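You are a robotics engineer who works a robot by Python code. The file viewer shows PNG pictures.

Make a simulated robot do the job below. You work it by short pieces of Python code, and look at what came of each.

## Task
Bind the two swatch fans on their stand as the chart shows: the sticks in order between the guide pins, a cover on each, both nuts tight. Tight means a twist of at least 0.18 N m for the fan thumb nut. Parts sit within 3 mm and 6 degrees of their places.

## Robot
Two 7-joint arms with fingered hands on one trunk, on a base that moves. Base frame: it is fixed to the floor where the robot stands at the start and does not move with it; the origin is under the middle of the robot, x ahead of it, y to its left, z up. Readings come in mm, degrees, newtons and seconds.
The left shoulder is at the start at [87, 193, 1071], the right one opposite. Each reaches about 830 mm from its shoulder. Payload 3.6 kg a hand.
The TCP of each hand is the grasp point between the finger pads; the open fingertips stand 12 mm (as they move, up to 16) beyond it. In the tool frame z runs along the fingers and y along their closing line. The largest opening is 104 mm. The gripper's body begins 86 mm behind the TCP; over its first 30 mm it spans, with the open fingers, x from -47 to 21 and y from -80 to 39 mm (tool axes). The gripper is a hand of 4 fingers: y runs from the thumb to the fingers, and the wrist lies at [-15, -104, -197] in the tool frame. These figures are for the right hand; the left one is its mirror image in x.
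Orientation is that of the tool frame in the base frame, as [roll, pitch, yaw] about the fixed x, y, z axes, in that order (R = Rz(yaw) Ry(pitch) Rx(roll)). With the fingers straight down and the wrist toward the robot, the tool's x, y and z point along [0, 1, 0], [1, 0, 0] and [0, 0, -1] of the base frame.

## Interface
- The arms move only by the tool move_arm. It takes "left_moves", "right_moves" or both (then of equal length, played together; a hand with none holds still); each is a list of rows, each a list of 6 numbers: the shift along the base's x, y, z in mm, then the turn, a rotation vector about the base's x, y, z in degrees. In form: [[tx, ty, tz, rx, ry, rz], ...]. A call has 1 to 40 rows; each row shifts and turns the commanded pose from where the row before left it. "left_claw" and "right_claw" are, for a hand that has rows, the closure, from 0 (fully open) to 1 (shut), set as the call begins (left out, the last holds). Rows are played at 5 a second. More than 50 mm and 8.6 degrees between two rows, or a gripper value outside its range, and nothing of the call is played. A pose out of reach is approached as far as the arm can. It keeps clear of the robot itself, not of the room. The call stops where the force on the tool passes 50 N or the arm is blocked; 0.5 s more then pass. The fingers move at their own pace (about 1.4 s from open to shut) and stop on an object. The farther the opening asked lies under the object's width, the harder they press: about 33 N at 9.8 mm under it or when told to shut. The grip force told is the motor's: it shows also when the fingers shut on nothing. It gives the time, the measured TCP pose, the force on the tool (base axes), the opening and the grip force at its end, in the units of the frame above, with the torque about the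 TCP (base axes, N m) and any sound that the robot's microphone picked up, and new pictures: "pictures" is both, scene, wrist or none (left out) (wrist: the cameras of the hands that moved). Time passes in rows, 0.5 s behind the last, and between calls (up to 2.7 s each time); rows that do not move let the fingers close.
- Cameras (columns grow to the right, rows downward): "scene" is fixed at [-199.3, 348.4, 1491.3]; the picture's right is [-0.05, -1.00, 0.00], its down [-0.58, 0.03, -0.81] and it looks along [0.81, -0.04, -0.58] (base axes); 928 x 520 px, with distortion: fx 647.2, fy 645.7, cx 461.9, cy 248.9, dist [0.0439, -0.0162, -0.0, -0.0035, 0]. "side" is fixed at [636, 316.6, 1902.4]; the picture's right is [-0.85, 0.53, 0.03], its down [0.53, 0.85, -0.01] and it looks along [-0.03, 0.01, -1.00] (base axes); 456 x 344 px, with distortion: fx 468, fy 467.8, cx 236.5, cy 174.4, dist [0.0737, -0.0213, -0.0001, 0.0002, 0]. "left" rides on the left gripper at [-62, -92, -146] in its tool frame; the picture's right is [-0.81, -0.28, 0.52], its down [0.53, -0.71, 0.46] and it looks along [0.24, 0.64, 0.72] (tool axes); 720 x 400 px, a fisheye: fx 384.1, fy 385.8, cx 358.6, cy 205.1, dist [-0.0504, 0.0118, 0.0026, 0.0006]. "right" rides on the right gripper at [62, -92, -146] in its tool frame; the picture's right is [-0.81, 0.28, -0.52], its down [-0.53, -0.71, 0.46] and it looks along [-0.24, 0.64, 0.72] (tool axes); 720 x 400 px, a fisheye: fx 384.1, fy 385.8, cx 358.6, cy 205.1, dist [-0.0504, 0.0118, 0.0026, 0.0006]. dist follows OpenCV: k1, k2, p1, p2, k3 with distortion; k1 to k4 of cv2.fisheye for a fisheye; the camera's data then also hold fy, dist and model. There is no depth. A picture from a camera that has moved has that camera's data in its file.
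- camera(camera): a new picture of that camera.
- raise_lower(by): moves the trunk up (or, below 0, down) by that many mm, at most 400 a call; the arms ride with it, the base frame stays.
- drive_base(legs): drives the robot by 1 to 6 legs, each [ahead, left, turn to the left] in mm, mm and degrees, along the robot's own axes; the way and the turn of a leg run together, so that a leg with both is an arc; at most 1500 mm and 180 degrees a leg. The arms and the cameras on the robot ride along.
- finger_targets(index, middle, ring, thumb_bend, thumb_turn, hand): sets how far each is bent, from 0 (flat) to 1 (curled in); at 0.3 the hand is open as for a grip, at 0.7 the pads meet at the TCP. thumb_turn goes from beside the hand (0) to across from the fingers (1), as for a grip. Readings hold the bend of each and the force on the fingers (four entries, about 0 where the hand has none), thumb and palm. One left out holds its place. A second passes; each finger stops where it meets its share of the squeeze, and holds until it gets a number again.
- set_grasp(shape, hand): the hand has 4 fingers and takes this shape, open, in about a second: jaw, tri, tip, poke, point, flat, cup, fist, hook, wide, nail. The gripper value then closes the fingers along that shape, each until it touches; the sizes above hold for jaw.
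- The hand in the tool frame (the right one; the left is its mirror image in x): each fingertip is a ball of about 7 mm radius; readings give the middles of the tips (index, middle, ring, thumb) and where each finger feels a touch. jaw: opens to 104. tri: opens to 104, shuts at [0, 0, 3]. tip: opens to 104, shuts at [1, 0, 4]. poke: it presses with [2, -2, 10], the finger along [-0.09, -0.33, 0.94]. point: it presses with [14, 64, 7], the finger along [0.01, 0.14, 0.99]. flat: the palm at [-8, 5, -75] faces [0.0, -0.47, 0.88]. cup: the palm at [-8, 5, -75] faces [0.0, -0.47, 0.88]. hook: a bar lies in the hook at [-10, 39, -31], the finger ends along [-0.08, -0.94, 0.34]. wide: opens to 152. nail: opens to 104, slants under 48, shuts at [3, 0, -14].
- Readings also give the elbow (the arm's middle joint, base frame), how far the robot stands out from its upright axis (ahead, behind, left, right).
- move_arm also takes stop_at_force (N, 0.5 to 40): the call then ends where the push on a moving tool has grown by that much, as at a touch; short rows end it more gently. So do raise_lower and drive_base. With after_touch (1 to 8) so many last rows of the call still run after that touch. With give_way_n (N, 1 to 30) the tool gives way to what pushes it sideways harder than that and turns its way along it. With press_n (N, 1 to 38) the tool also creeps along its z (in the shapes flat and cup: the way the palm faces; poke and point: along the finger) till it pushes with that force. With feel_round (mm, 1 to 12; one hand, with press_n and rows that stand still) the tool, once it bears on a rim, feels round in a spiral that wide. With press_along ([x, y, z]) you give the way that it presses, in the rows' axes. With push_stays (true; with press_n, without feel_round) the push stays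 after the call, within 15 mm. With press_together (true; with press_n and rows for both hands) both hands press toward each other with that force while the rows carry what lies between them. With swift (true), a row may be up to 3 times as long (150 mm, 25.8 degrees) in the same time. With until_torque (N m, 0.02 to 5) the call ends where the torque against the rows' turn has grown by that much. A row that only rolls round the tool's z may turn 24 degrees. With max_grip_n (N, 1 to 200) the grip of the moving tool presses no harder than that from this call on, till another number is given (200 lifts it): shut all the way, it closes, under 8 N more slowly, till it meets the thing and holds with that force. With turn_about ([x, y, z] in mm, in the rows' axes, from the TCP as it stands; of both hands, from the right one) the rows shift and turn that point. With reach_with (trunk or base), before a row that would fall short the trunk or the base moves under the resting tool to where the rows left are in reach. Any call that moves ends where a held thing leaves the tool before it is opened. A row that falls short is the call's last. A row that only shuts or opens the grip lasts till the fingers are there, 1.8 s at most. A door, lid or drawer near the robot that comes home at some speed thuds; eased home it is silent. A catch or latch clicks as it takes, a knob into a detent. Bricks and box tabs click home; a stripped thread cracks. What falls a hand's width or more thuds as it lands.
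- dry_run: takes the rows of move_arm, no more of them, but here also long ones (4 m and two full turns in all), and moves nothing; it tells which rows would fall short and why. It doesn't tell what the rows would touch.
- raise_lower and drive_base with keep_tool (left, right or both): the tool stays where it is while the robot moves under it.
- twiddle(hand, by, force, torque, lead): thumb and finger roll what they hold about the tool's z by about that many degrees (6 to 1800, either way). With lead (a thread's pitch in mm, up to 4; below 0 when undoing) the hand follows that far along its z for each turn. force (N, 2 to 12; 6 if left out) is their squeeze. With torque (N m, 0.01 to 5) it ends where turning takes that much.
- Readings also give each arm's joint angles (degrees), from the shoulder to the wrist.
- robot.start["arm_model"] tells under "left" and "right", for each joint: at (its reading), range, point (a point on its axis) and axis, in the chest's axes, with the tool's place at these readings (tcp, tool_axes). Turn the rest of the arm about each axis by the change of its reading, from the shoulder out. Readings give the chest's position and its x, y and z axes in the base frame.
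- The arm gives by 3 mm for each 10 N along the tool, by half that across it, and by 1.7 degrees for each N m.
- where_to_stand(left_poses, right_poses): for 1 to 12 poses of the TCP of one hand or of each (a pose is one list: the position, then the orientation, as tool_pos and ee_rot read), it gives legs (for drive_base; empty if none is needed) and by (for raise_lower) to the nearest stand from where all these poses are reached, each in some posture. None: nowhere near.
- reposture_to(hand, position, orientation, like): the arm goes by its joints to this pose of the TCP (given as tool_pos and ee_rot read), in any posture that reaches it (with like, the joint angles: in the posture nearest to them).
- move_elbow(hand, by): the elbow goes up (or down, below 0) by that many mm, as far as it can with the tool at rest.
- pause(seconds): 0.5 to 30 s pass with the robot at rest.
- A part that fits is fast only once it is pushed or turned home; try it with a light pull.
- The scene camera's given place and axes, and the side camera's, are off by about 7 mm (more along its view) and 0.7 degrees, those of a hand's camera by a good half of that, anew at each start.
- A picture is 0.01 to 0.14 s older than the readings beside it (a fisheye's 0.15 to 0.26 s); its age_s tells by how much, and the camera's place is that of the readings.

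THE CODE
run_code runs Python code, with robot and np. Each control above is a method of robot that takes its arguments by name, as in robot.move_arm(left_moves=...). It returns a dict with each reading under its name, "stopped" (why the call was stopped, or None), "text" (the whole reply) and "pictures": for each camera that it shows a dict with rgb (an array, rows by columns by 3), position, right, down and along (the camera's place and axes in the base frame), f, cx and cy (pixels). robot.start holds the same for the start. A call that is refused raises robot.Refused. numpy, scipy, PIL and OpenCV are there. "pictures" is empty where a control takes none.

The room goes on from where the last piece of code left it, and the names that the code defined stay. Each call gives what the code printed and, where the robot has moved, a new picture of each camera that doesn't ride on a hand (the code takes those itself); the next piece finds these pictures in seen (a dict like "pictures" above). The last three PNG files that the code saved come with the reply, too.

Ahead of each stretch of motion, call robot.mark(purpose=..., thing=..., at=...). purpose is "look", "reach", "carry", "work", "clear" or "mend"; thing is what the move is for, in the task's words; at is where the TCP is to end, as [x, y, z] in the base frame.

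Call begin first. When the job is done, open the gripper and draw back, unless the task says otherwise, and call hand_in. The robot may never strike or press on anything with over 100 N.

Request:
begin()

```text
The code runs in /workdir/runs/start0.
t: 0.0
left_tool_pos: [324.1, 484.7, 1126.4]
left_ee_rot: [180.0, 0.1, 89.9]
left_ft_force: [-0.2, -0.1, -1.0]
left_wrist_torque: [0.0, -0.02, -0.04]
left_width: 103.6
left_grasp_force: 0.1
left_shape: jaw
left_bend: [0.3, 0.3, 0.3, 0.3, 0.97]
left_finger forces: [0.1, 0.0, 0.0, 0.0, 0.1, 0.0]
left_fingertips: [[-5.7, 58.3, 3.2], [11.0, 58.7, 3.6], [27.8, 60.1, -0.1], [-0.4, -58.6, 1.9]]
left_joint angles: [104.0, 110.1, -26.2, 103.3, 108.2, -93.8, 3.9]
left_elbow: [6.0, 490.0, 1130.0]
right_tool_pos: [415.2, 66.5, 1047.1]
right_ee_rot: [180.0, 0.1, 90.0]
right_ft_force: [0.8, 0.1, 0.1]
right_wrist_torque: [0.01, 0.02, -0.01]
right_width: 103.5
right_grasp_force: 0.1
right_shape: jaw
right_bend: [0.3, 0.3, 0.3, 0.3, 0.97]
right_finger forces: [0.0, 0.0, 0.1, 0.0, 0.1, 0.0]
right_fingertips: [[6.4, 57.9, 4.0], [-10.6, 58.8, 3.8], [-28.1, 58.9, 0.1], [0.1, -58.5, 1.6]]
right_joint angles: [144.6, 11.2, -73.7, 114.8, -100.0, 108.2, -80.4]
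right_elbow: [375.8, -226.1, 1185.1]
trunk travel left (down, up): [-300.0, 236.0]
robot x, y, heading: [0.3, -4.4, -0.1]
stands out: [491.0, 284.0, 569.0, 292.0]
chest position: [69.6, -0.4, 1081.3]
chest axes: [[0.8266, 0.0, -0.5628], [0.0, 1.0, 0.0], [0.5628, 0.0, 0.8266]]
at 0 s; pictures: scene, side
```

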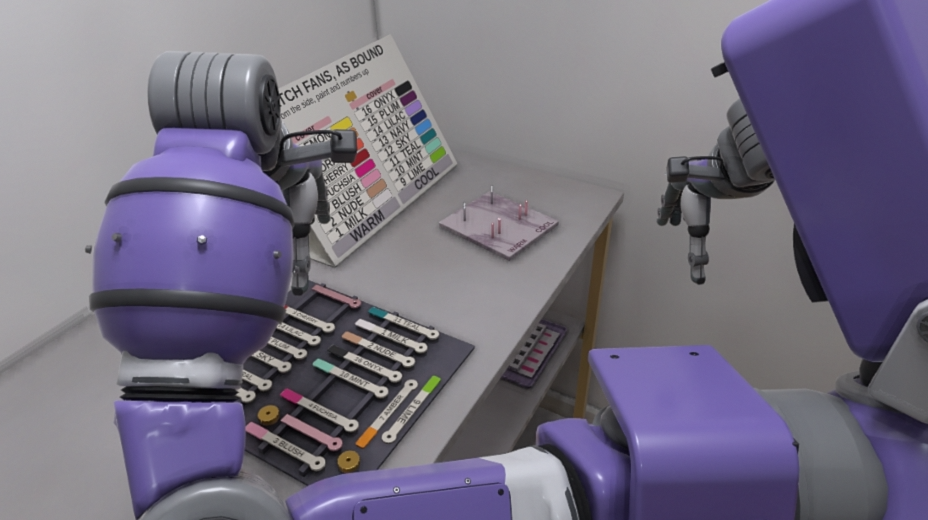

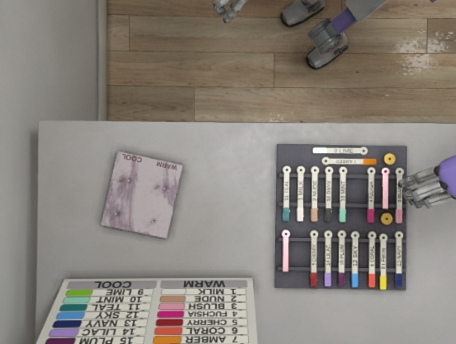

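```python
import numpy as np, cv2, json
from PIL import Image
print(robot.start.keys())
for k,v in robot.start.items():
    if k not in('pictures','text'): print(k, v)
P=robot.start['pictures']
for k,v in P.items():
    print(k,{a:(b if a!='rgb' else b.shape) for a,b in v.items()})
def up(rgb,box,s,name):
    x0,y0,x1,y1=box
    im=cv2.resize(rgb[y0:y1,x0:x1],None,fx=s,fy=s,interpolation=cv2.INTER_CUBIC)
    Image.fromarray(im).save(name)
up(P['scene']['rgb'],(230,20,630,280),3.5,'a.png')
up(P['scene']['rgb'],(220,270,490,500),5,'b.png')
up(P['side']['rgb'],(30,120,456,344),3.6,'c.png')
```

```text
dict_keys(['stopped', 'text', 't', 'left_tool_pos', 'left_ee_rot', 'left_ft_force', 'left_wrist_torque', 'left_width', 'left_grasp_force', 'left_shape', 'left_bend', 'left_finger forces', 'left_fingertips', 'left_joint angles', 'left_elbow', 'right_tool_pos', 'right_ee_rot', 'right_ft_force', 'right_wrist_torque', 'right_width', 'right_grasp_force', 'right_shape', 'right_bend', 'right_finger forces', 'right_fingertips', 'right_joint angles', 'right_elbow', 'trunk travel left (down, up)', 'robot x, y, heading', 'stands out', 'chest position', 'chest axes', 'pictures', 'arm_model'])
stopped None
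t 0.0
left_tool_pos [324.1, 484.7, 1126.4]
left_ee_rot [180.0, 0.1, 89.9]
left_ft_force [-0.2, -0.1, -1.0]
left_wrist_torque [0.0, -0.02, -0.04]
left_width 103.6
left_grasp_force 0.1
left_shape jaw
left_bend [0.3, 0.3, 0.3, 0.3, 0.97]
left_finger forces [0.1, 0.0, 0.0, 0.0, 0.1, 0.0]
left_fingertips [[-5.7, 58.3, 3.2], [11.0, 58.7, 3.6], [27.8, 60.1, -0.1], [-0.4, -58.6, 1.9]]
left_joint angles [104.0, 110.1, -26.2, 103.3, 108.2, -93.8, 3.9]
left_elbow [6.0, 490.0, 1130.0]
right_tool_pos [415.2, 66.5, 1047.1]
right_ee_rot [180.0, 0.1, 90.0]
right_ft_force [0.8, 0.1, 0.1]
right_wrist_torque [0.01, 0.02, -0.01]
right_width 103.5
right_grasp_force 0.1
right_shape jaw
right_bend [0.3, 0.3, 0.3, 0.3, 0.97]
right_finger forces [0.0, 0.0, 0.1, 0.0, 0.1, 0.0]
right_fingertips [[6.4, 57.9, 4.0], [-10.6, 58.8, 3.8], [-28.1, 58.9, 0.1], [0.1, -58.5, 1.6]]
right_joint angles [144.6, 11.2, -73.7, 114.8, -100.0, 108.2, -80.4]
right_elbow [375.8, -226.1, 1185.1]
trunk travel left (down, up) [-300.0, 236.0]
robot x, y, heading [0.3, -4.4, -0.1]
stands out [491.0, 284.0, 569.0, 292.0]
chest position [69.6, -0.4, 1081.3]
chest axes [[0.8266, 0.0, -0.5628], [0.0, 1.0, 0.0], [0.5628, 0.0, 0.8266]]
arm_model {'left': {'at': [103.99, 110.07, -26.2, 103.26, 108.23, -93.82, 3.9], 'range': [[-66.0, 170.0], [-23.0, 147.0], [-147.0, 147.0], [2.0, 144.0], [-164.0, 164.0], [-115.0, 115.0], [-172.0, 172.0]], 'point': [[20.0, 124.6, 0.0], [20.0, 192.6, 0.0], [-11.2, 280.5, -7.8], [-78.5, 490.1, 2.4], [-63.0, 511.5, 95.4], [-12.7, 498.2, 284.2], [39.4, 498.2, 266.5]], 'axis': [[0.0, -1.0, 0.0], [-0.2417, 0.0, 0.9704], [0.333, -0.9393, 0.0829], [0.9245, 0.3079, -0.2248], [-0.257, 0.0679, -0.964], [-0.0218, -0.9977, -0.0645], [-0.9469, -0.0001, 0.3215]], 'slides': [False, False, False, False, False, False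, False], 'tcp': [184.7, 483.2, 179.9], 'tool_axes': [[-0.0001, 1.0, 0.0001], [0.8267, 0.0, 0.5627], [0.5627, 0.0001, -0.8267]]}, 'right': {'at': [144.57, 11.18, -73.7, 114.78, -100.01, 108.23, -80.39], 'range': [[-66.0, 170.0], [-23.0, 147.0], [-147.0, 147.0], [2.0, 144.0], [-164.0, 164.0], [-115.0, 115.0], [-172.0, 172.0]], 'point': [[20.0, -124.6, 0.0], [20.0, -192.6, 0.0], [73.2, -210.8, 74.8], [193.9, -225.7, 258.6], [175.4, -133.0, 279.0], [107.3, 50.3, 269.3], [159.4, 50.4, 251.6]], 'axis': [[0.0, -1.0, 0.0], [0.8148, 0.0, -0.5798], [0.5688, -0.1939, 0.7993], [-0.8136, -0.2753, 0.5121], [-0.348, 0.9362, -0.0496], [-0.3173, -0.1674, -0.9335], [0.9468, 0.0007, -0.3219]], 'slides': [False, False, False, False, False, False, False], 'tcp': [304.6, 65.5, 164.9], 'tool_axes': [[-0.0009, 1.0, -0.0002], [0.8269, 0.0009, 0.5624], [0.5624, 0.0003, -0.8269]]}}
scene {'position': array([-199.3,  348.4, 1491.3]), 'right': array([-0.0453, -0.999 ,  0.    ]), 'down': array([-0.5795,  0.0263, -0.8146]), 'along': array([ 0.8137, -0.0369, -0.5801]), 'f': 647.2, 'cx': 461.9, 'cy': 248.9, 'fy': 645.7, 'dist': array([ 0.0439, -0.0162, -0.    , -0.0035,  0.    ]), 'model': 'radial', 'age_s': 0.07, 'rgb': (520, 928, 3)}
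right {'position': array([ 321.8,  129.2, 1193.2]), 'right': array([ 0.2758, -0.8111,  0.5157]), 'down': array([-0.7136, -0.5323, -0.4555]), 'along': array([ 0.644 , -0.2424, -0.7257]), 'f': 384.1, 'cx': 358.6, 'cy': 205.1, 'fy': 385.8, 'dist': array([-0.0504,  0.0118,  0.0026,  0.0006]), 'model': 'fisheye', 'age_s': 0.161, 'rgb': (400, 720, 3)}
left {'position': array([ 230.5,  420.8, 1273.2]), 'right': array([-0.2746, -0.8111, -0.5164]), 'down': array([-0.7132,  0.532 , -0.4563]), 'along': array([ 0.6449,  0.2429, -0.7246]), 'f': 384.1, 'cx': 358.6, 'cy': 205.1, 'fy': 385.8, 'dist': array([-0.0504,  0.0118,  0.0026,  0.0006]), 'model': 'fisheye', 'age_s': 0.18, 'rgb': (400, 720, 3)}
side {'position': array([ 636. ,  316.6, 1902.4]), 'right': array([-0.8495,  0.5267,  0.0309]), 'down': array([ 0.5266,  0.85  , -0.0122]), 'along': array([-0.0327,  0.0059, -0.9994]), 'f': 468.0, 'cx': 236.5, 'cy': 174.4, 'fy': 467.8, 'dist': array([ 0.0737, -0.0213, -0.0001,  0.0002,  0.    ]), 'model': 'radial', 'age_s': 0.062, 'rgb': (344, 456, 3)}
at 0 s; pictures: a.png, b.png, c.png
```

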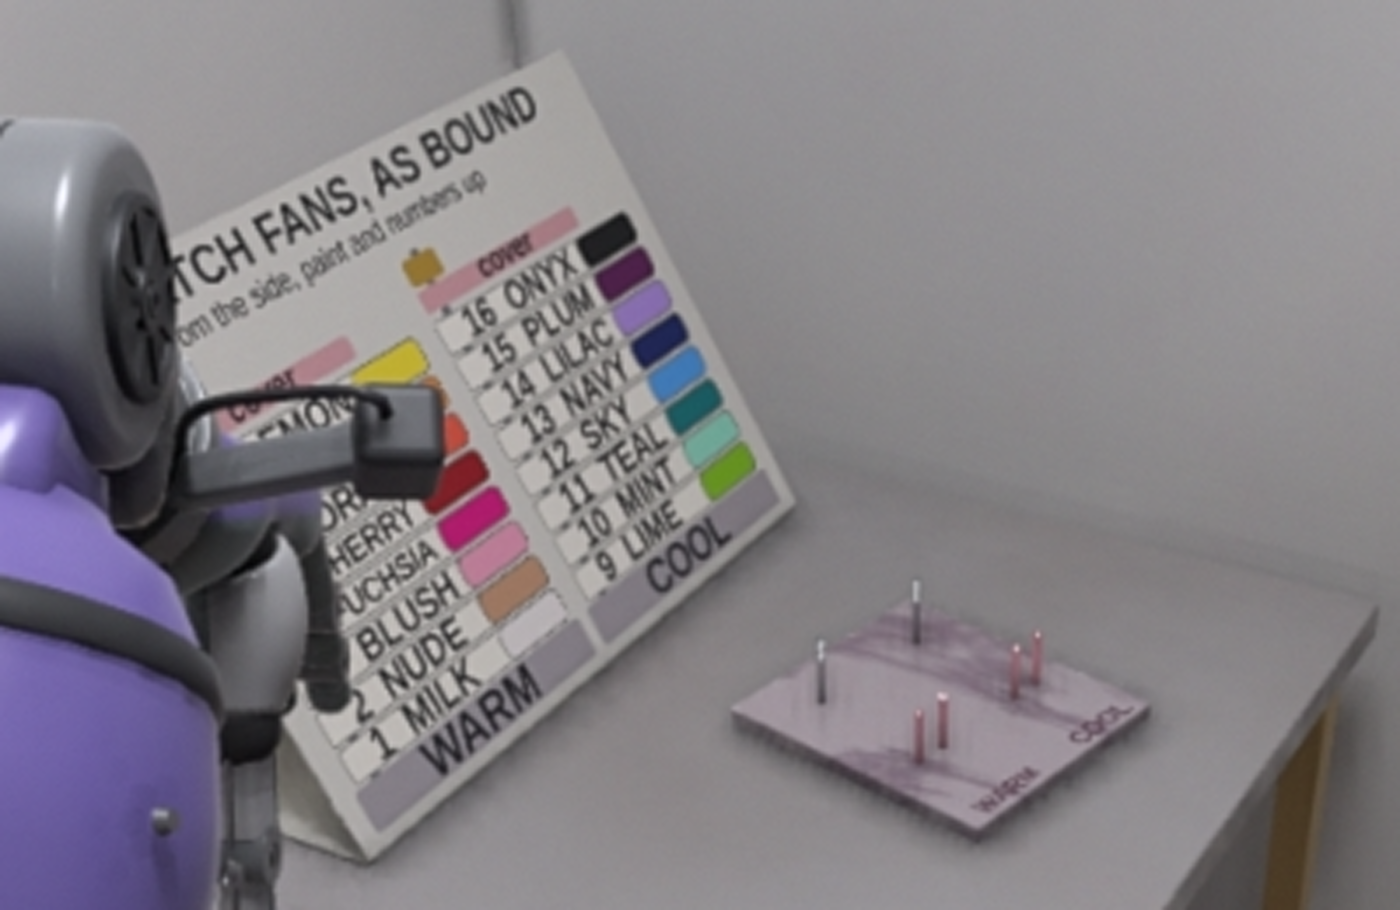

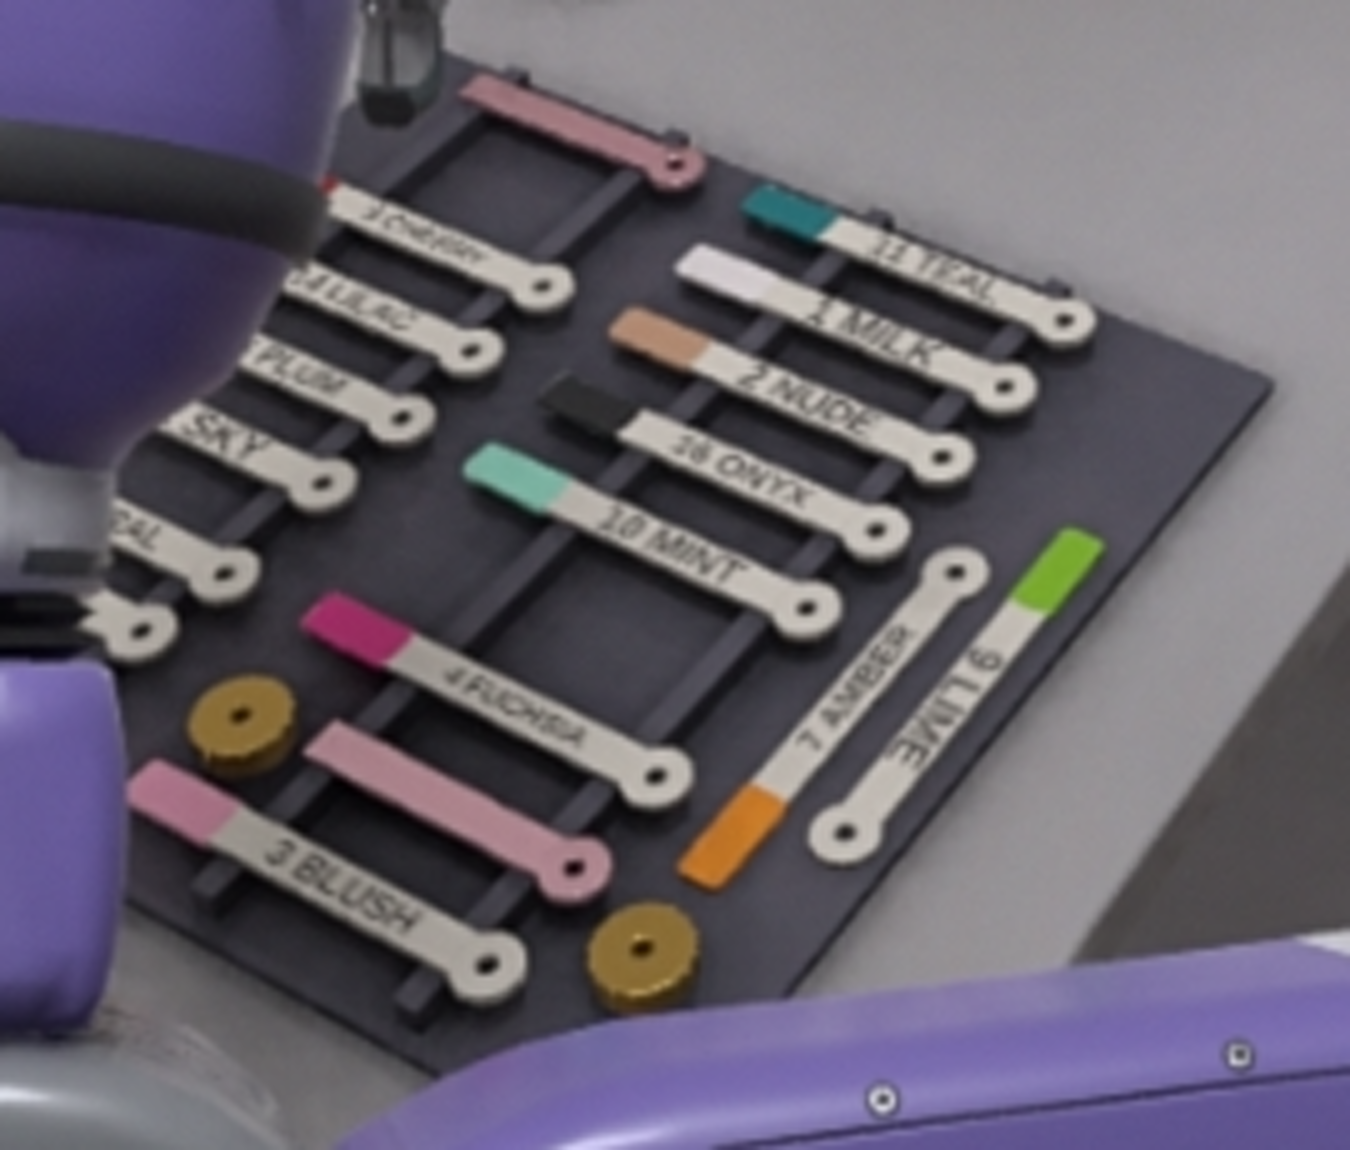

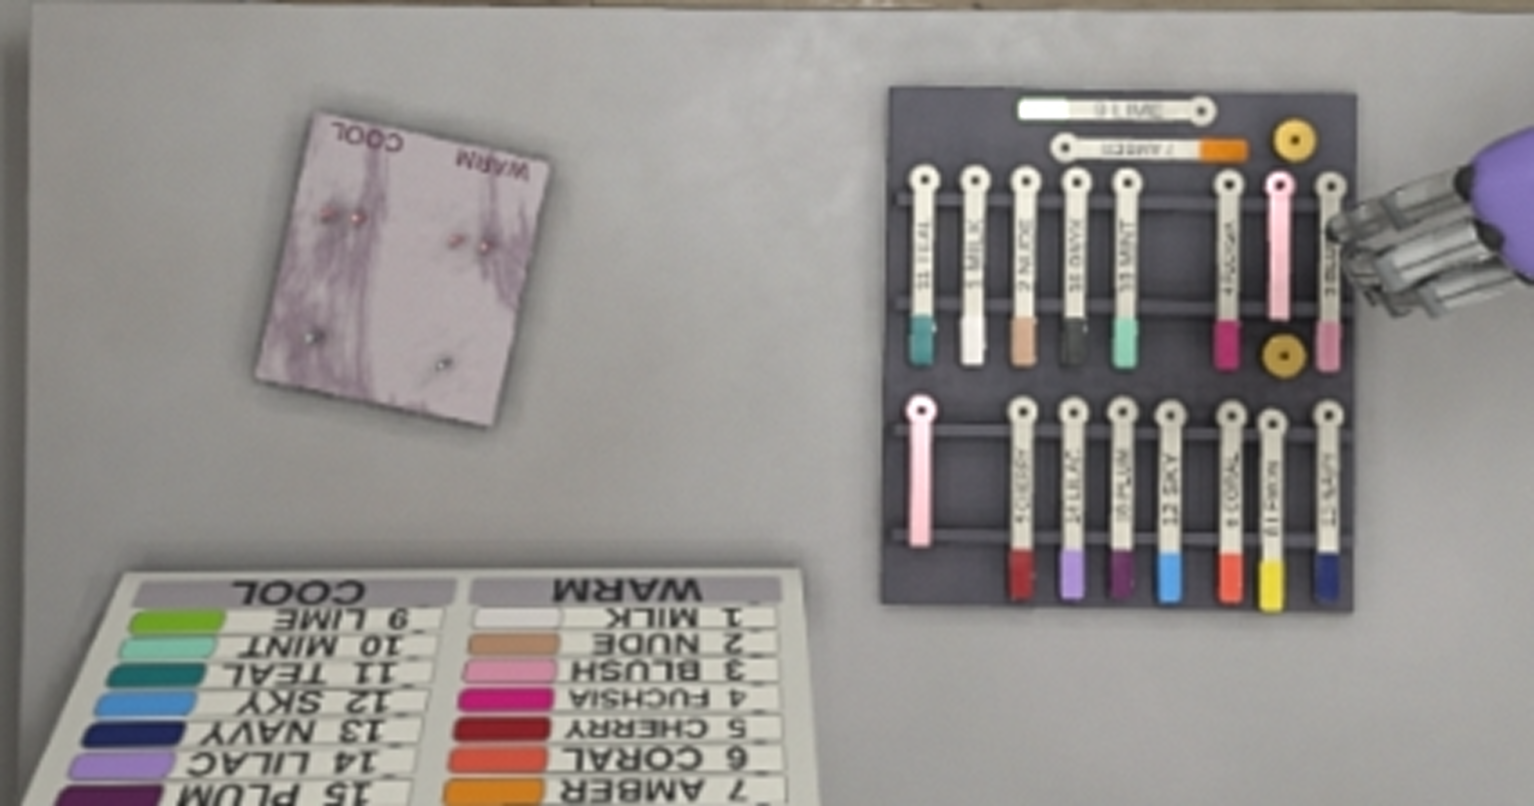

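```python
up(P['left']['rgb'],(0,0,720,400),2,'a.png')
up(P['right']['rgb'],(0,0,720,400),2,'b.png')
import time
print([m for m in dir(robot) if not m.startswith('_')])
```

```text
['Refused', 'start']
at 0 s; pictures: a.png, b.png
```

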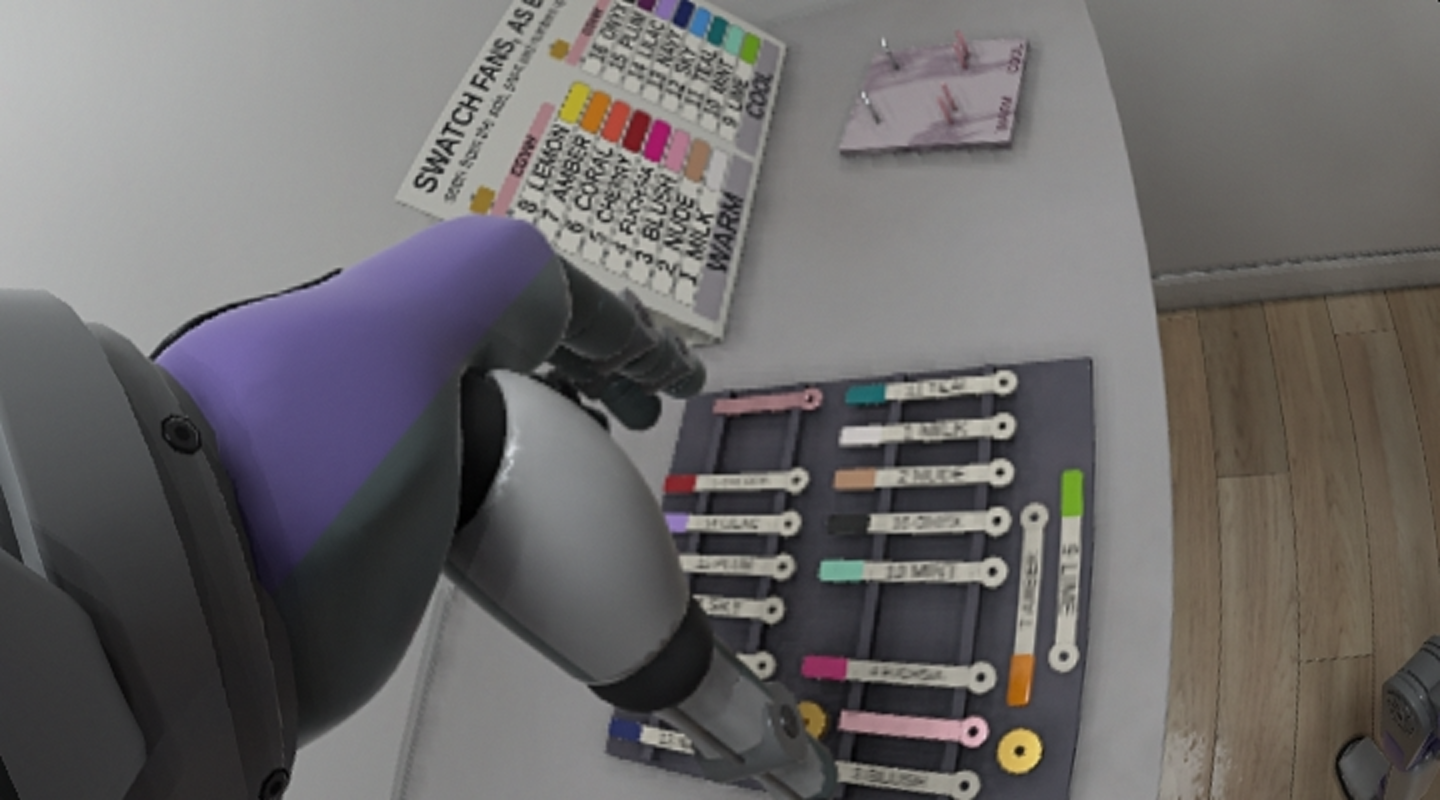

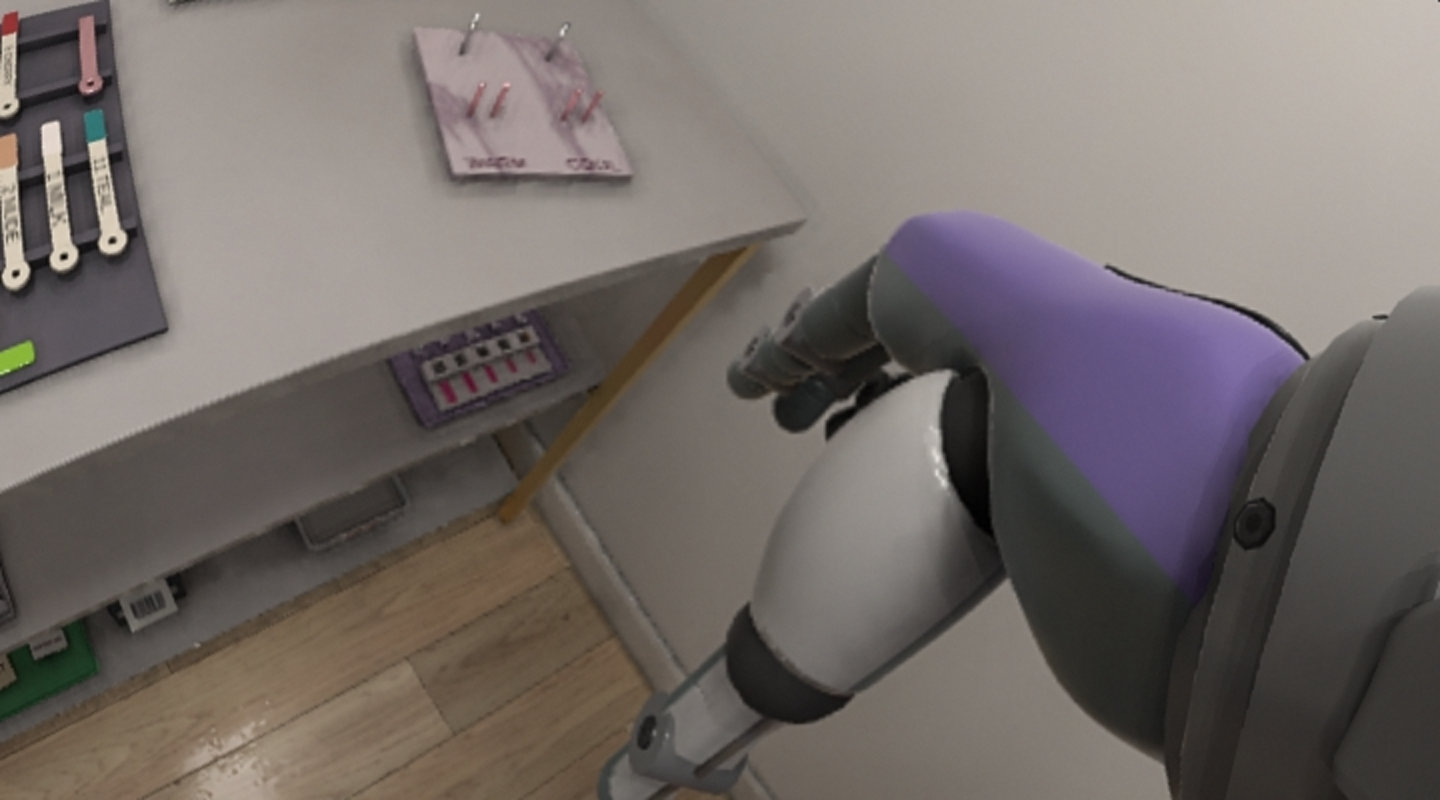

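```python
from scipy.spatial.transform import Rotation as Rot
from scipy.optimize import least_squares
def camR(c): 
    R=np.array([c['right'],c['down'],c['along']],float)
    u,s,vt=np.linalg.svd(R); return u@vt
def K(c): return np.array([[c['f'],0,c['cx']],[0,c['fy'],c['cy']],[0,0,1.]])
def ray(c,uv):
    p=np.array(uv,float).reshape(-1,1,2)
    if c['model']=='fisheye': n=cv2.fisheye.undistortPoints(p,K(c),np.array(c['dist'],float))
    else: n=cv2.undistortPoints(p,K(c),np.array(c['dist'],float))
    n=n.reshape(-1,2); d=np.c_[n,np.ones(len(n))]@camR(c)
    d/=np.linalg.norm(d,axis=1)[:,None]
    return d[0] if np.ndim(uv)==1 else d
def proj(c,X):
    Xc=(np.array(X,float).reshape(-1,3)-c['position'])@camR(c).T
    if c['model']=='fisheye':
        r=np.hypot(Xc[:,0],Xc[:,1]); th=np.arctan2(r,Xc[:,2]); k=c['dist']
        td=th*(1+k[0]*th**2+k[1]*th**4+k[2]*th**6+k[3]*th**8); s=td/np.maximum(r,1e-9)
        o=np.c_[c['f']*Xc[:,0]*s+c['cx'],c['fy']*Xc[:,1]*s+c['cy']]
    else:
        x=Xc[:,0]/Xc[:,2];y=Xc[:,1]/Xc[:,2];r2=x*x+y*y;k1,k2,p1,p2,k3=c['dist']
        g=1+k1*r2+k2*r2**2+k3*r2**3
        o=np.c_[c['f']*(x*g+2*p1*x*y+p2*(r2+2*x*x))+c['cx'],c['fy']*(y*g+p1*(r2+2*y*y)+2*p2*x*y)+c['cy']]
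    return o[0] if np.ndim(X)==1 else o
def onz(c,uv,z):
    d=ray(c,uv); p=np.array(c['position'])
    if d.ndim==1: return p+d*(z-p[2])/d[2]
    return p+d*((z-p[2])/d[:,2])[:,None]
def tri(obs):
    A=np.zeros((3,3));b=np.zeros(3)
    for c,uv in obs:
        d=ray(c,uv);M=np.eye(3)-np.outer(d,d);A+=M;b+=M@c['position']
    X=np.linalg.solve(A,b)
    return X,[np.round(proj(c,X)-uv,1) for c,uv in obs]
np.set_printoptions(precision=2,suppress=True,linewidth=160)
sc,sd,L0,R0=P['scene'],P['side'],P['left'],P['right']
def f_(x,y,x0,y0,s): return np.array([(x+.5)/s-.5+x0,(y+.5)/s-.5+y0])
fa=lambda x,y:f_(x,y,230,20,3.5); fb=lambda x,y:f_(x,y,220,270,5); fc=lambda x,y:f_(x,y,30,120,3.6); f2=lambda x,y:f_(x,y,0,0,2)
pts={
'teal':[(sc,fb(1065,319)),(sd,fc(925,179)),(L0,f2(1003,382)),(R0,f2(112,241))],
'milk':[(sc,fb(1004,386)),(sd,fc(975,180)),(L0,f2(1002,426)),(R0,f2(64,257))],
'nude':[(sc,fb(942,456)),(sd,fc(1026,181)),(L0,f2(1000,472)),(R0,f2(16,273))],
'blush':[(sc,fb(487,964)),(sd,fc(1331,186)),(L0,f2(964,785))],
'lime':[(sc,fb(845,832)),(sd,fc(1201,110)),(L0,f2(1063,656))],
'amber':[(sc,fb(955,572)),(sd,fc(1065,147)),(L0,f2(1034,516))],
'nutA':[(sc,fb(642,947)),(sd,fc(1295,140)),(L0,f2(1019,751))],
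'covB':[(sc,fb(675,163)),(sd,fc(921,410)),(L0,f2(812,398)),(R0,f2(91,84))],
'postWb':[(sc,fa(822,702)),(L0,f2(878,122)),(R0,f2(462,53))],
'postWt':[(sc,fa(821,643)),(L0,f2(863,92)),(R0,f2(477,15))],
'postCb':[(sc,fa(917,643)),(L0,f2(897,68)),(R0,f2(549,60))],
'postCt':[(sc,fa(916,582)),(L0,f2(883,39)),(R0,f2(567,24))],
'st1':[(sc,fa(978,826)),(sd,fc(552,162)),(L0,f2(1012,141)),(R0,f2(453,173))],
'st2':[(sc,fa(1151,704)),(sd,fc(317,111)),(L0,f2(1028,39)),(R0,f2(632,174))],
'st3':[(sc,fa(731,711)),(sd,fc(492,427)),(L0,f2(839,150)),(R0,f2(415,28))],
'tabcorner':[(sc,fa(1378,606)),(sd,fc(32,4)),(R0,f2(805,220))],
'traycorner':[(sc,fb(1272,381)),(sd,fc(890,87)),(L0,f2(1091,357)),(R0,f2(167,328))],
}
for k,o in pts.items(): print(k,*tri(o))
```

```text
teal [496.61 369.83 844.08] [array([-7.2,  1. ]), array([ 0.1, -1.7]), array([ 3.6, -2. ]), array([ 3.1, -1.5])]
milk [470.06 386.8  843.84] [array([-7.,  1.]), array([ 0. , -1.8]), array([ 3.4, -2.1]), array([ 2.7, -1.5])]
nude [443.21 403.69 844.47] [array([-7.2,  0.8]), array([-0.2, -1.9]), array([ 3.2, -2.1]), array([ 2.3, -1.3])]
blush [284.1  505.17 845.5 ] [array([-8.3,  0.1]), array([-1.4, -2.3]), array([ 2.5, -2.1])]
lime [325.15 424.23 835.06] [array([-7.4,  0.5]), array([-1.1, -1.6]), array([ 3.2, -2.6])]
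amber [410.94 399.05 833.43] [array([-6.8,  0.5]), array([-1.1, -1.5]), array([ 3.2, -2.5])]
nutA [287.39 469.52 844.28] [array([-8. ,  0.4]), array([-1.2, -2.1]), array([ 2.7, -2.5])]
covB [574.72 490.34 842.58] [array([-7.5,  0.8]), array([-0.1, -2.5]), array([ 2.3, -2. ]), array([ 2.8, -1.1])]
postWb [803.69 309.89 839.41] [array([-6.4,  1. ]), array([ 4.5, -2.2]), array([ 2.2, -0.6])]
postWt [800.43 309.82 879.01] [array([-6.1,  0.5]), array([ 4.4, -1.9]), array([ 2.2, -0.3])]
postCb [863.59 254.83 837.74] [array([-6.2,  1. ]), array([ 4. , -1.5]), array([ 2.8, -0.5])]
postCt [860.52 255.51 878.26] [array([-5.7,  1. ]), array([ 3.6, -1.6]), array([ 2.6, -0.2])]
st1 [690.86 237.95 835.83] [array([-6.3,  2.1]), array([ 0.2, -1.2]), array([ 1.9, -1.7]), array([ 4.3, -0.6])]
st2 [800.37 135.67 833.05] [array([-6.7,  2. ]), array([ 0.2, -0. ]), array([ 2.7, -1.6]), array([4.6, 0.4])]
st3 [810.62 359.15 831.9 ] [array([-7. ,  0.4]), array([ 0.1, -1.6]), array([ 2.7, -1.2]), array([ 3.4, -0.1])]
tabcorner [915.54 -18.18 819.52] [array([-5.5,  2.6]), array([ 0. , -1.3]), array([5.3, 0.3])]
traycorner [483.02 309.18 829.66] [array([-6.5,  1. ]), array([ 0. , -1.5]), array([ 3.1, -1.4]), array([ 3.2, -1.5])]
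at 0 s; pictures: none, as the robot has not moved
```

```python
def adjcam(c,p):
    c2=dict(c); R=camR(c)@Rot.from_rotvec(np.radians(p[3:])).as_matrix().T
    c2['position']=c['position']+p[:3]; c2['right'],c2['down'],c2['along']=R; return c2
def darkc(rgb,uv,r):
    g=rgb.astype(float).mean(2); u=np.array(uv,float)
    for _ in range(6):
        x0,y0=int(round(u[0])),int(round(u[1])); n=int(r+2)
        ys,xs=np.mgrid[y0-n:y0+n+1,x0-n:x0+n+1]
        pa=g[np.clip(ys,0,g.shape[0]-1),np.clip(xs,0,g.shape[1]-1)]
        d=np.hypot(xs-u[0],ys-u[1]); m=np.clip(r+.5-d,0,1)
        hi=np.percentile(pa[d<r+1],80); w=np.clip(hi-pa-0.25*(hi-pa[d<r].min()),0,None)*m
        u=np.array([(w*xs).sum(),(w*ys).sum()])/w.sum()
    return u
H={ # holes: scene, side, left, right
'teal':(fb(1065,319),fc(925,179),f2(1003,382),f2(112,241)),
'milk':(fb(1004,386),fc(975,180),f2(1002,426),f2(64,257)),
'nude':(fb(942,456),fc(1026,181),f2(1000,472),f2(16,273)),
'onyx':(fb(876,530),fc(1077,182),f2(997,521),None),
'mint':(fb(806,607),fc(1127,182),f2(992,571),None),
'fuchsia':(fb(655,775),fc(1229,184),f2(981,677),None),
'covA':(fb(574,867),fc(1280,184),f2(973,731),None),
'blush':(fb(487,964),fc(1331,186),f2(964,785),None),
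'covB':(fb(675,163),fc(921,410),f2(812,398),f2(91,84)),
'cherry':(fb(542,286),fc(1023,411),f2(796,479),f2(8,106)),
'lilac':(fb(471,350),fc(1074,412),f2(788,523),None),
'plum':(fb(401,417),fc(1123,411),f2(782,566),None),
'sky':(fb(322,482),fc(1171,414),f2(772,609),None),
'coral':(fb(225,572),fc(1232,415),f2(763,665),None),
'lemon':(fb(141,630),fc(1272,423),None,None),
'navy':(None,fc(1329,415),None,None),
'lime':(fb(845,832),fc(1201,110),f2(1063,656),None),
'amber':(fb(955,572),fc(1065,147),f2(1034,516),None),
'nutA':(fb(642,947),fc(1295,140),f2(1019,751),None),
'nutB':(fb(241,715),fc(1284,355),None,None)}
cams0=[sc,sd,L0,R0]; rr=[2.8,2.0,2.8,2.8]
OB={k:[(i,darkc(cams0[i]['rgb'],u,rr[i])) for i,u in enumerate(v) if u is not None] for k,v in H.items()}
idx={id(c):i for i,c in enumerate(cams0)}
for k in ['postWb','postWt','postCb','postCt','st1','st2','st3','tabcorner','traycorner']:
    OB[k]=[(idx[id(c)],u) for c,u in pts[k]]
OB['gW1b']=[(0,fa(919,762)),(3,f2(470,117))]; OB['gW2b']=[(0,fa(943,747)),(3,f2(493,117))]
OB['gW1t']=[(0,fa(919,711)),(3,f2(484,84)),(1,fc(485,245))]; OB['gW2t']=[(0,fa(942,694)),(3,f2(507,84))]
OB['gC1b']=[(0,fa(1015,697)),(3,f2(562,121))]; OB['gC2b']=[(0,fa(1037,684)),(3,f2(584,122))]
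OB['gC1t']=[(0,fa(1016,646)),(3,f2(579,90)),(1,fc(358,216))]; OB['gC2t']=[(0,fa(1037,632)),(3,f2(601,92))]
names=[k for k in OB if len(OB[k])>1]
X0=np.array([tri([(cams0[i],u) for i,u in OB[k]])[0] for k in names])
rail=[k for k in H if k not in('lime','amber','nutA','nutB','navy')]
def res(p):
    cs=[adjcam(cams0[i],p[6*i:6*i+6]) for i in range(4)]; X=p[24:].reshape(-1,3); r=[]
    for k,x in zip(names,X):
        for i,u in OB[k]: r+=list((proj(cs[i],x)-u)/(0.2 if k in H else 0.6))
    for i in range(4):
        s=1 if i<2 else .55
        r+=list(p[6*i:6*i+3]/(4.5*s))+list(p[6*i+3:6*i+6]/(.42*s))
    z=np.array([X[names.index(k),2] for k in rail]); r+=list((z-z.mean())/.3)
    return np.array(r)
s=least_squares(res,np.r_[np.zeros(24),X0.ravel()],loss='soft_l1')
print(s.x[:24].reshape(4,6), np.sqrt(np.mean(s.fun**2)))
cams1=[adjcam(cams0[i],s.x[6*i:6*i+6]) for i in range(4)]
W=dict(zip(names,s.x[24:].reshape(-1,3)))
W['navy']=onz(cams1[1],OB['navy'][0][1],W['coral'][2])
d=W['blush']-W['teal']; TH=np.degrees(np.arctan2(d[1],d[0]))-90; print('table normal heading',TH)
def Rz(a): return Rot.from_euler('z',a,degrees=True).as_matrix()
T=Rz(TH)
for k,x in W.items(): print(k,x,T.T@x)
```

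```text
[[-5.44 -3.95  6.17  1.05  0.21  0.46]
 [-1.55  1.73 -9.93 -0.02  0.    0.16]
 [-0.13  0.77 -0.15  0.01  0.06 -0.43]
 [ 2.15 -0.33  0.29 -0.05 -0.11 -0.08]] 0.45347783232048244
table normal heading 57.50131481385415
teal [498.21 373.67 840.38] [ 582.83 -219.43  840.38]
milk [471.45 390.65 840.36] [ 582.78 -187.73  840.36]
nude [444.61 407.79 840.33] [ 582.81 -155.89  840.33]
onyx [417.87 424.86 840.34] [ 582.84 -124.16  840.34]
mint [390.97 442.05 840.36] [582.89 -92.24 840.36]
fuchsia [337.3  476.26 840.35] [582.91 -28.6  840.35]
covA [310.49 493.3  840.35] [582.87   3.18 840.35]
blush [283.63 510.37 840.33] [582.83  35.   840.33]
covB [575.83 494.97 840.35] [ 726.84 -219.72  840.35]
cherry [522.41 529.3  840.36] [ 727.09 -156.22  840.36]
lilac [495.63 546.58 840.35] [ 727.28 -124.35  840.35]
plum [469.21 561.83 840.36] [725.94 -93.88 840.36]
sky [444.88 579.51 840.31] [727.79 -63.85 840.31]
coral [412.56 599.5  840.37] [727.28 -25.85 840.37]
lemon [393.63 617.25 840.35] [732.09  -0.35 840.35]
lime [324.88 428.86 830.58] [536.25 -43.58 830.58]
amber [410.49 403.7  830.3 ] [ 561.03 -129.31  830.3 ]
nutA [287.11 474.31 839.01] [554.29  12.69 839.01]
nutB [364.43 585.5  839.15] [689.61   7.21 839.15]
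postWb [812.77 314.04 832.42] [ 701.55 -516.76  832.42]
postWt [808.45 313.66 873.53] [ 698.91 -513.33  873.53]
postCb [869.82 258.25 832.8 ] [ 685.15 -594.86  832.8 ]
postCt [865.32 258.66 874.71] [ 683.08 -590.84  874.71]
st1 [690.49 241.34 834.78] [ 574.53 -452.69  834.78]
st2 [797.77 139.56 833.29] [ 546.34 -597.86  833.29]
st3 [809.56 362.23 831.83] [ 740.47 -488.16  831.83]
tabcorner [914.28 -11.57 817.69] [ 481.47 -777.33  817.69]
traycorner [484.35 312.46 825.73] [ 523.76 -240.62  825.73]
gW1b [753.71 265.82 830.97] [ 629.14 -492.86  830.97]
gW2b [766.1  252.54 832.01] [ 624.61 -510.45  832.01]
gW1t [750.58 265.83 865.37] [ 627.48 -490.22  865.37]
gW2t [765.7  253.58 865.14] [ 625.27 -509.55  865.14]
gC1b [805.37 210.53 834.66] [ 610.27 -566.14  834.66]
gC2b [821.53 196.95 833.01] [ 607.5  -587.07  833.01]
gC1t [805.38 211.11 867.38] [ 610.77 -565.83  867.38]
gC2t [823.73 197.94 864.48] [ 609.51 -588.38  864.48]
navy [361.   631.03 840.37] [726.17  34.57 840.37]
at 0 s; pictures: none, as the robot has not moved
```

```python
AM=robot.start['arm_model']
def rodr(a,t):
    a=a/np.linalg.norm(a); Kx=np.array([[0,-a[2],a[1]],[a[2],0,-a[0]],[-a[1],a[0],0]])
    return np.eye(3)+np.sin(t)*Kx+(1-np.cos(t))*Kx@Kx
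def fk(hand,q,full=False):
    m=AM[hand]; R=np.eye(3); t=np.zeros(3); ps=[];ax=[]
    for i in range(7):
        a=np.array(m['axis'][i]);p=np.array(m['point'][i]); ps.append(R@p+t); ax.append(R@a)
        Ri=rodr(a,np.radians(q[i]-m['at'][i])); t=R@(p-Ri@p)+t; R=R@Ri
    pos=R@np.array(m['tcp'])+t; Rt=R@np.array(m['tool_axes']).T
    return (pos,Rt,np.array(ps),np.array(ax)) if full else (pos,Rt)
Rc0=np.array(robot.start['chest axes']).T; pc0=np.array(robot.start['chest position'])
p,R=fk('right',AM['right']['at']); print(Rc0@p+pc0, Rc0@R)
def Rtool(hx):  # fingers down, tool x heading hx
    c,s_=np.cos(np.radians(hx)),np.sin(np.radians(hx)); return np.array([[c,s_,0],[s_,-c,0],[0,0,-1.]]).T
def ik(hand,pos,R,q0,pc,Rc,wq=0.002):
    rg=np.array(AM[hand]['range']); p_=Rc.T@(pos-pc); R_=Rc.T@R; q=np.array(q0,float); mid=rg.mean(1); hw=(rg[:,1]-rg[:,0])/2
    for it in range(60):
        p,Rr,ps,ax=fk(hand,q,True)
        e=np.r_[(p_-p)/300,Rot.from_matrix(R_@Rr.T).as_rotvec()]
        J=np.vstack([np.cross(ax,p-ps).T/300,ax.T])
        Ji=J.T@np.linalg.inv(J@J.T+1e-3*np.eye(6))
        g=-((q-mid)/hw)**5*0.15
        dq=Ji@e+(np.eye(7)-Ji@J)@g*(it<45)
        dq*=min(1,0.3/max(abs(dq).max(),1e-9)); q=np.clip(q+np.degrees(dq),rg[:,0],rg[:,1])
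    p,Rr,ps,ax=fk(hand,q,True)
    err=np.linalg.norm(p_-p)+300*np.linalg.norm(Rot.from_matrix(R_@Rr.T).as_rotvec())
    return q,err,np.minimum(q-rg[:,0],rg[:,1]-q).min(),Rc@ps[3]+pc
poses={'teal':([628,-219,840],180),'blush':([628,35,840],180),'covB':([772,-220,840],180),'navy':([772,35,840],180),'navyH':([772,35,900],180),
'lime':([536,-88,830],90),'amber':([561,-84,830],-90),'W':([656,-506,835],-12.5),'WH':([656,-506,920],-12.5),'C':([640,-584,835],-12.5),'CH':([640,-584,920],-12.5)}
def evalstand(u,v,h,dz,verbose=False):
    Rb=Rz(h); pc=np.array([u,v,0])+Rb@(pc0+[0,4,dz]); Rc=Rb@Rc0; out={}
    for k,(p,hx) in poses.items():
        q=np.array([90,30,-40,90,-60,90,0.])
        for a in np.linspace(90,hx,3):
            q,e,m,el=ik('right',np.array(p,float),Rtool(a),q,pc,Rc)
        out[k]=(e,m)
        if verbose: print(k,q.round(),round(e,1),round(m),el.round())
    return out
for u in (200,260):
  for v in (-200,-100,0):
    for dz in (0,100):
        o=evalstand(u,v,0,dz); print(u,v,dz,' '.join(f"{k}:{'X%d'%e if e>3 else int(m)}" for k,(e,m) in o.items()))
```

```text
[ 414.19   65.1  1046.18] [[-0.  1. -0.]
 [ 1.  0.  0.]
 [ 0. -0. -1.]]
200 -200 0 teal:X172 blush:X73 covB:X330 navy:X395 navyH:X379 lime:15 amber:20 W:5 WH:0 C:2 CH:X10
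200 -200 100 teal:X208 blush:X91 covB:X389 navy:X387 navyH:X369 lime:13 amber:19 W:12 WH:6 C:11 CH:3
200 -100 0 teal:X255 blush:X80 covB:X386 navy:X299 navyH:X280 lime:X4 amber:26 W:3 WH:X9 C:5 CH:X22
200 -100 100 teal:X311 blush:X89 covB:X451 navy:X368 navyH:X320 lime:7 amber:30 W:13 WH:5 C:16 CH:6
200 0 0 teal:X338 blush:X132 covB:X469 navy:X309 navyH:X287 lime:X172 amber:23 W:8 WH:X5 C:15 CH:4
200 0 100 teal:X408 blush:X154 covB:X552 navy:X367 navyH:X328 lime:X52 amber:27 W:19 WH:9 C:28 CH:17
260 -200 0 teal:X108 blush:4 covB:X258 navy:X212 navyH:X198 lime:7 amber:22 W:2 WH:X3 C:X10 CH:16
260 -200 100 teal:X8 blush:7 covB:X308 navy:X266 navyH:X228 lime:5 amber:21 W:9 WH:3 C:8 CH:0
260 -100 0 teal:X218 blush:2 covB:X321 navy:X200 navyH:X184 lime:X77 amber:32 W:X4 WH:17 C:4 CH:X68
260 -100 100 teal:X268 blush:19 covB:X379 navy:X243 navyH:X214 lime:1 amber:34 W:10 WH:0 C:17 CH:7
260 0 0 teal:X307 blush:X50 covB:X399 navy:X230 navyH:X209 lime:X315 amber:22 W:7 WH:X43 C:18 CH:7
260 0 100 teal:X388 blush:10 covB:X464 navy:X276 navyH:X246 lime:X145 amber:28 W:19 WH:9 C:30 CH:20
at 0 s; pictures: none, as the robot has not moved
```

```python
rng=np.random.default_rng(0)
def allik(hand,p,R,pc,Rc,n=25):
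    rg=np.array(AM[hand]['range']); out=[]
    for i in range(n):
        q,e,m,el=ik(hand,np.array(p,float),R,rg[:,0]+(rg[:,1]-rg[:,0])*(.15+.7*rng.random(7)),pc,Rc)
        if e<3 and not any(abs(q-o[0]).max()<15 for o in out): out.append((q,m,el))
    return sorted(out,key=lambda o:-o[1])
pc=np.array([240,-120,0])+(pc0+[0,4,60]);Rc=Rc0
for k,(p,hx) in poses.items():
    print(k)
    for q,m,el in allik('right',p,Rtool(hx),pc,Rc)[:4]: print('   ',q.round(),round(m),el.round())
def rpy(R): return Rot.from_matrix(R).as_euler('xyz',degrees=True)
pl=[list(T@np.array(p,float))+list(rpy(Rtool(hx+TH))) for p,hx in poses.values()]
r=robot.where_to_stand(right_poses=pl); print(r['text'])
```

```text
teal
    [ 68.  51. -42. 125.  84. -76. -34.] 19 [ 463. -539.  966.]
    [ 124.   60. -109.  125.  -80.   42.  145.] 19 [ 506. -565. 1119.]
    [102.  61. -83. 125. -87.  53. 147.] 19 [ 491. -568. 1067.]
    [ 65.  49. -38. 125. -98.  79. 146.] 19 [ 460. -532.  954.]
blush
    [ 97.  13. -78. 106.  67. -65.  -3.] 36 [ 604. -352.  991.]
    [ 137.    6. -121.  106.   88.  -22.   11.] 26 [ 635. -319. 1184.]
    [  73.    2.  -53.  106. -129.   89.  163.] 9 [ 535. -298.  897.]
    [ 153.   -7. -138.  106.    4.    2.  109.] 9 [ 607. -254. 1258.]
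covB
    [ 98.  42. -68.  89. 100. -69. -52.] 46 [ 556. -498. 1031.]
    [101.  43. -72.  89. -78.  67. 127.] 45 [ 557. -501. 1040.]
    [ 86.  36. -47.  89.  87. -81. -52.] 34 [ 546. -474.  980.]
    [ 130.   41. -116.   89.  -49.   46.  115.] 31 [ 578. -495. 1142.]
navy
    [106.   5. -78.  69.  89. -60. -33.] 28 [ 625. -309. 1036.]
    [113.   6. -91.  69. -80.  52. 146.] 26 [ 634. -313. 1070.]
    [  98.    3.  -66.   69. -102.   68.  146.] 26 [ 613. -299. 1005.]
    [ 132.    1. -122.   69.  -40.   34.  131.] 24 [ 638. -288. 1155.]
navyH
    [109.   5. -72.  72.  88. -68. -30.] 28 [ 631. -309. 1056.]
    [ 141.    1. -123.   72.  -32.   37.  130.] 24 [ 630. -289. 1202.]
    [ 99.   0. -55.  72.  72. -79. -32.] 23 [ 615. -286. 1012.]
    [ 101.    1.  -58.   72. -105.   77.  149.] 23 [ 619. -291. 1019.]
lime
    [ 120.    2. -114.  142.   45. -108.  141.] 2 [ 637. -296. 1093.]
    [ 12. -14. -54. 142. -51. -98.  17.] 2 [ 230. -210.  849.]
    [ 132.   -4. -120.  142. -129.   98.  -29.] 2 [ 635. -263. 1156.]
    [ 112.    6. -110.  142. -140.  115.  -47.] 0 [ 630. -313. 1052.]
amber
    [115.  13. -98. 101. -64.  84.  84.] 31 [ 632. -353. 1075.]
    [109.  14. -91. 101. 111. -90. -93.] 25 [ 625. -355. 1046.]
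W
    [-23. 124.  28. 117.  76. -86. 159.] 13 [ 498. -559. 1209.]
    [-16. 136.  14. 117. -97.  73. -18.] 11 [ 520. -522. 1253.]
    [  61.  -15.   31.  117.  115.  104. -138.] 8 [ 486. -241.  869.]
    [ 118.   70. -102.  117. -118.  108.  -29.] 7 [ 460. -591. 1110.]
WH
    [-10. 120.  31. 120.  83. -97. 152.] 18 [ 462. -571. 1235.]
    [ -2. 129.  18. 120. -92.  86. -27.] 18 [ 471. -544. 1278.]
    [  76.  -19.   33.  120.  -78. -105.   28.] 4 [ 544. -225.  921.]
    [166. -22. 143. 120.   8.  23. -98.] 1 [ 563. -209. 1310.]
C
    [ -10.  119.   10.  114. -108.   78.  -31.] 28 [ 454. -580. 1222.]
    [-13. 113.  18. 114.  68. -85. 147.] 25 [ 439. -594. 1196.]
    [ -21.  107.   30.  114. -115.   91.  -36.] 24 [ 425. -604. 1168.]
    [ 67. -10.  44. 114. -60. -97.  33.] 13 [ 510. -276.  878.]
CH
    [ 10. 119.   5. 117.  79. -87. 141.] 27 [ 416. -581. 1257.]
    [ 10. 125.   0. 117. -97.  81. -38.] 22 [ 425. -565. 1281.]
    [  81.  -11.   46.  117.  107.   98. -160.] 12 [ 568. -269.  934.]
    [ 85. -14.  49. 117. -76. -94.  19.] 9 [ 576. -255.  949.]
legs: [[300.0, 75.0, 0.0], [0.0, 0.0, 90.0]]
by: 100.0
at 0 s; pictures: scene, side
```

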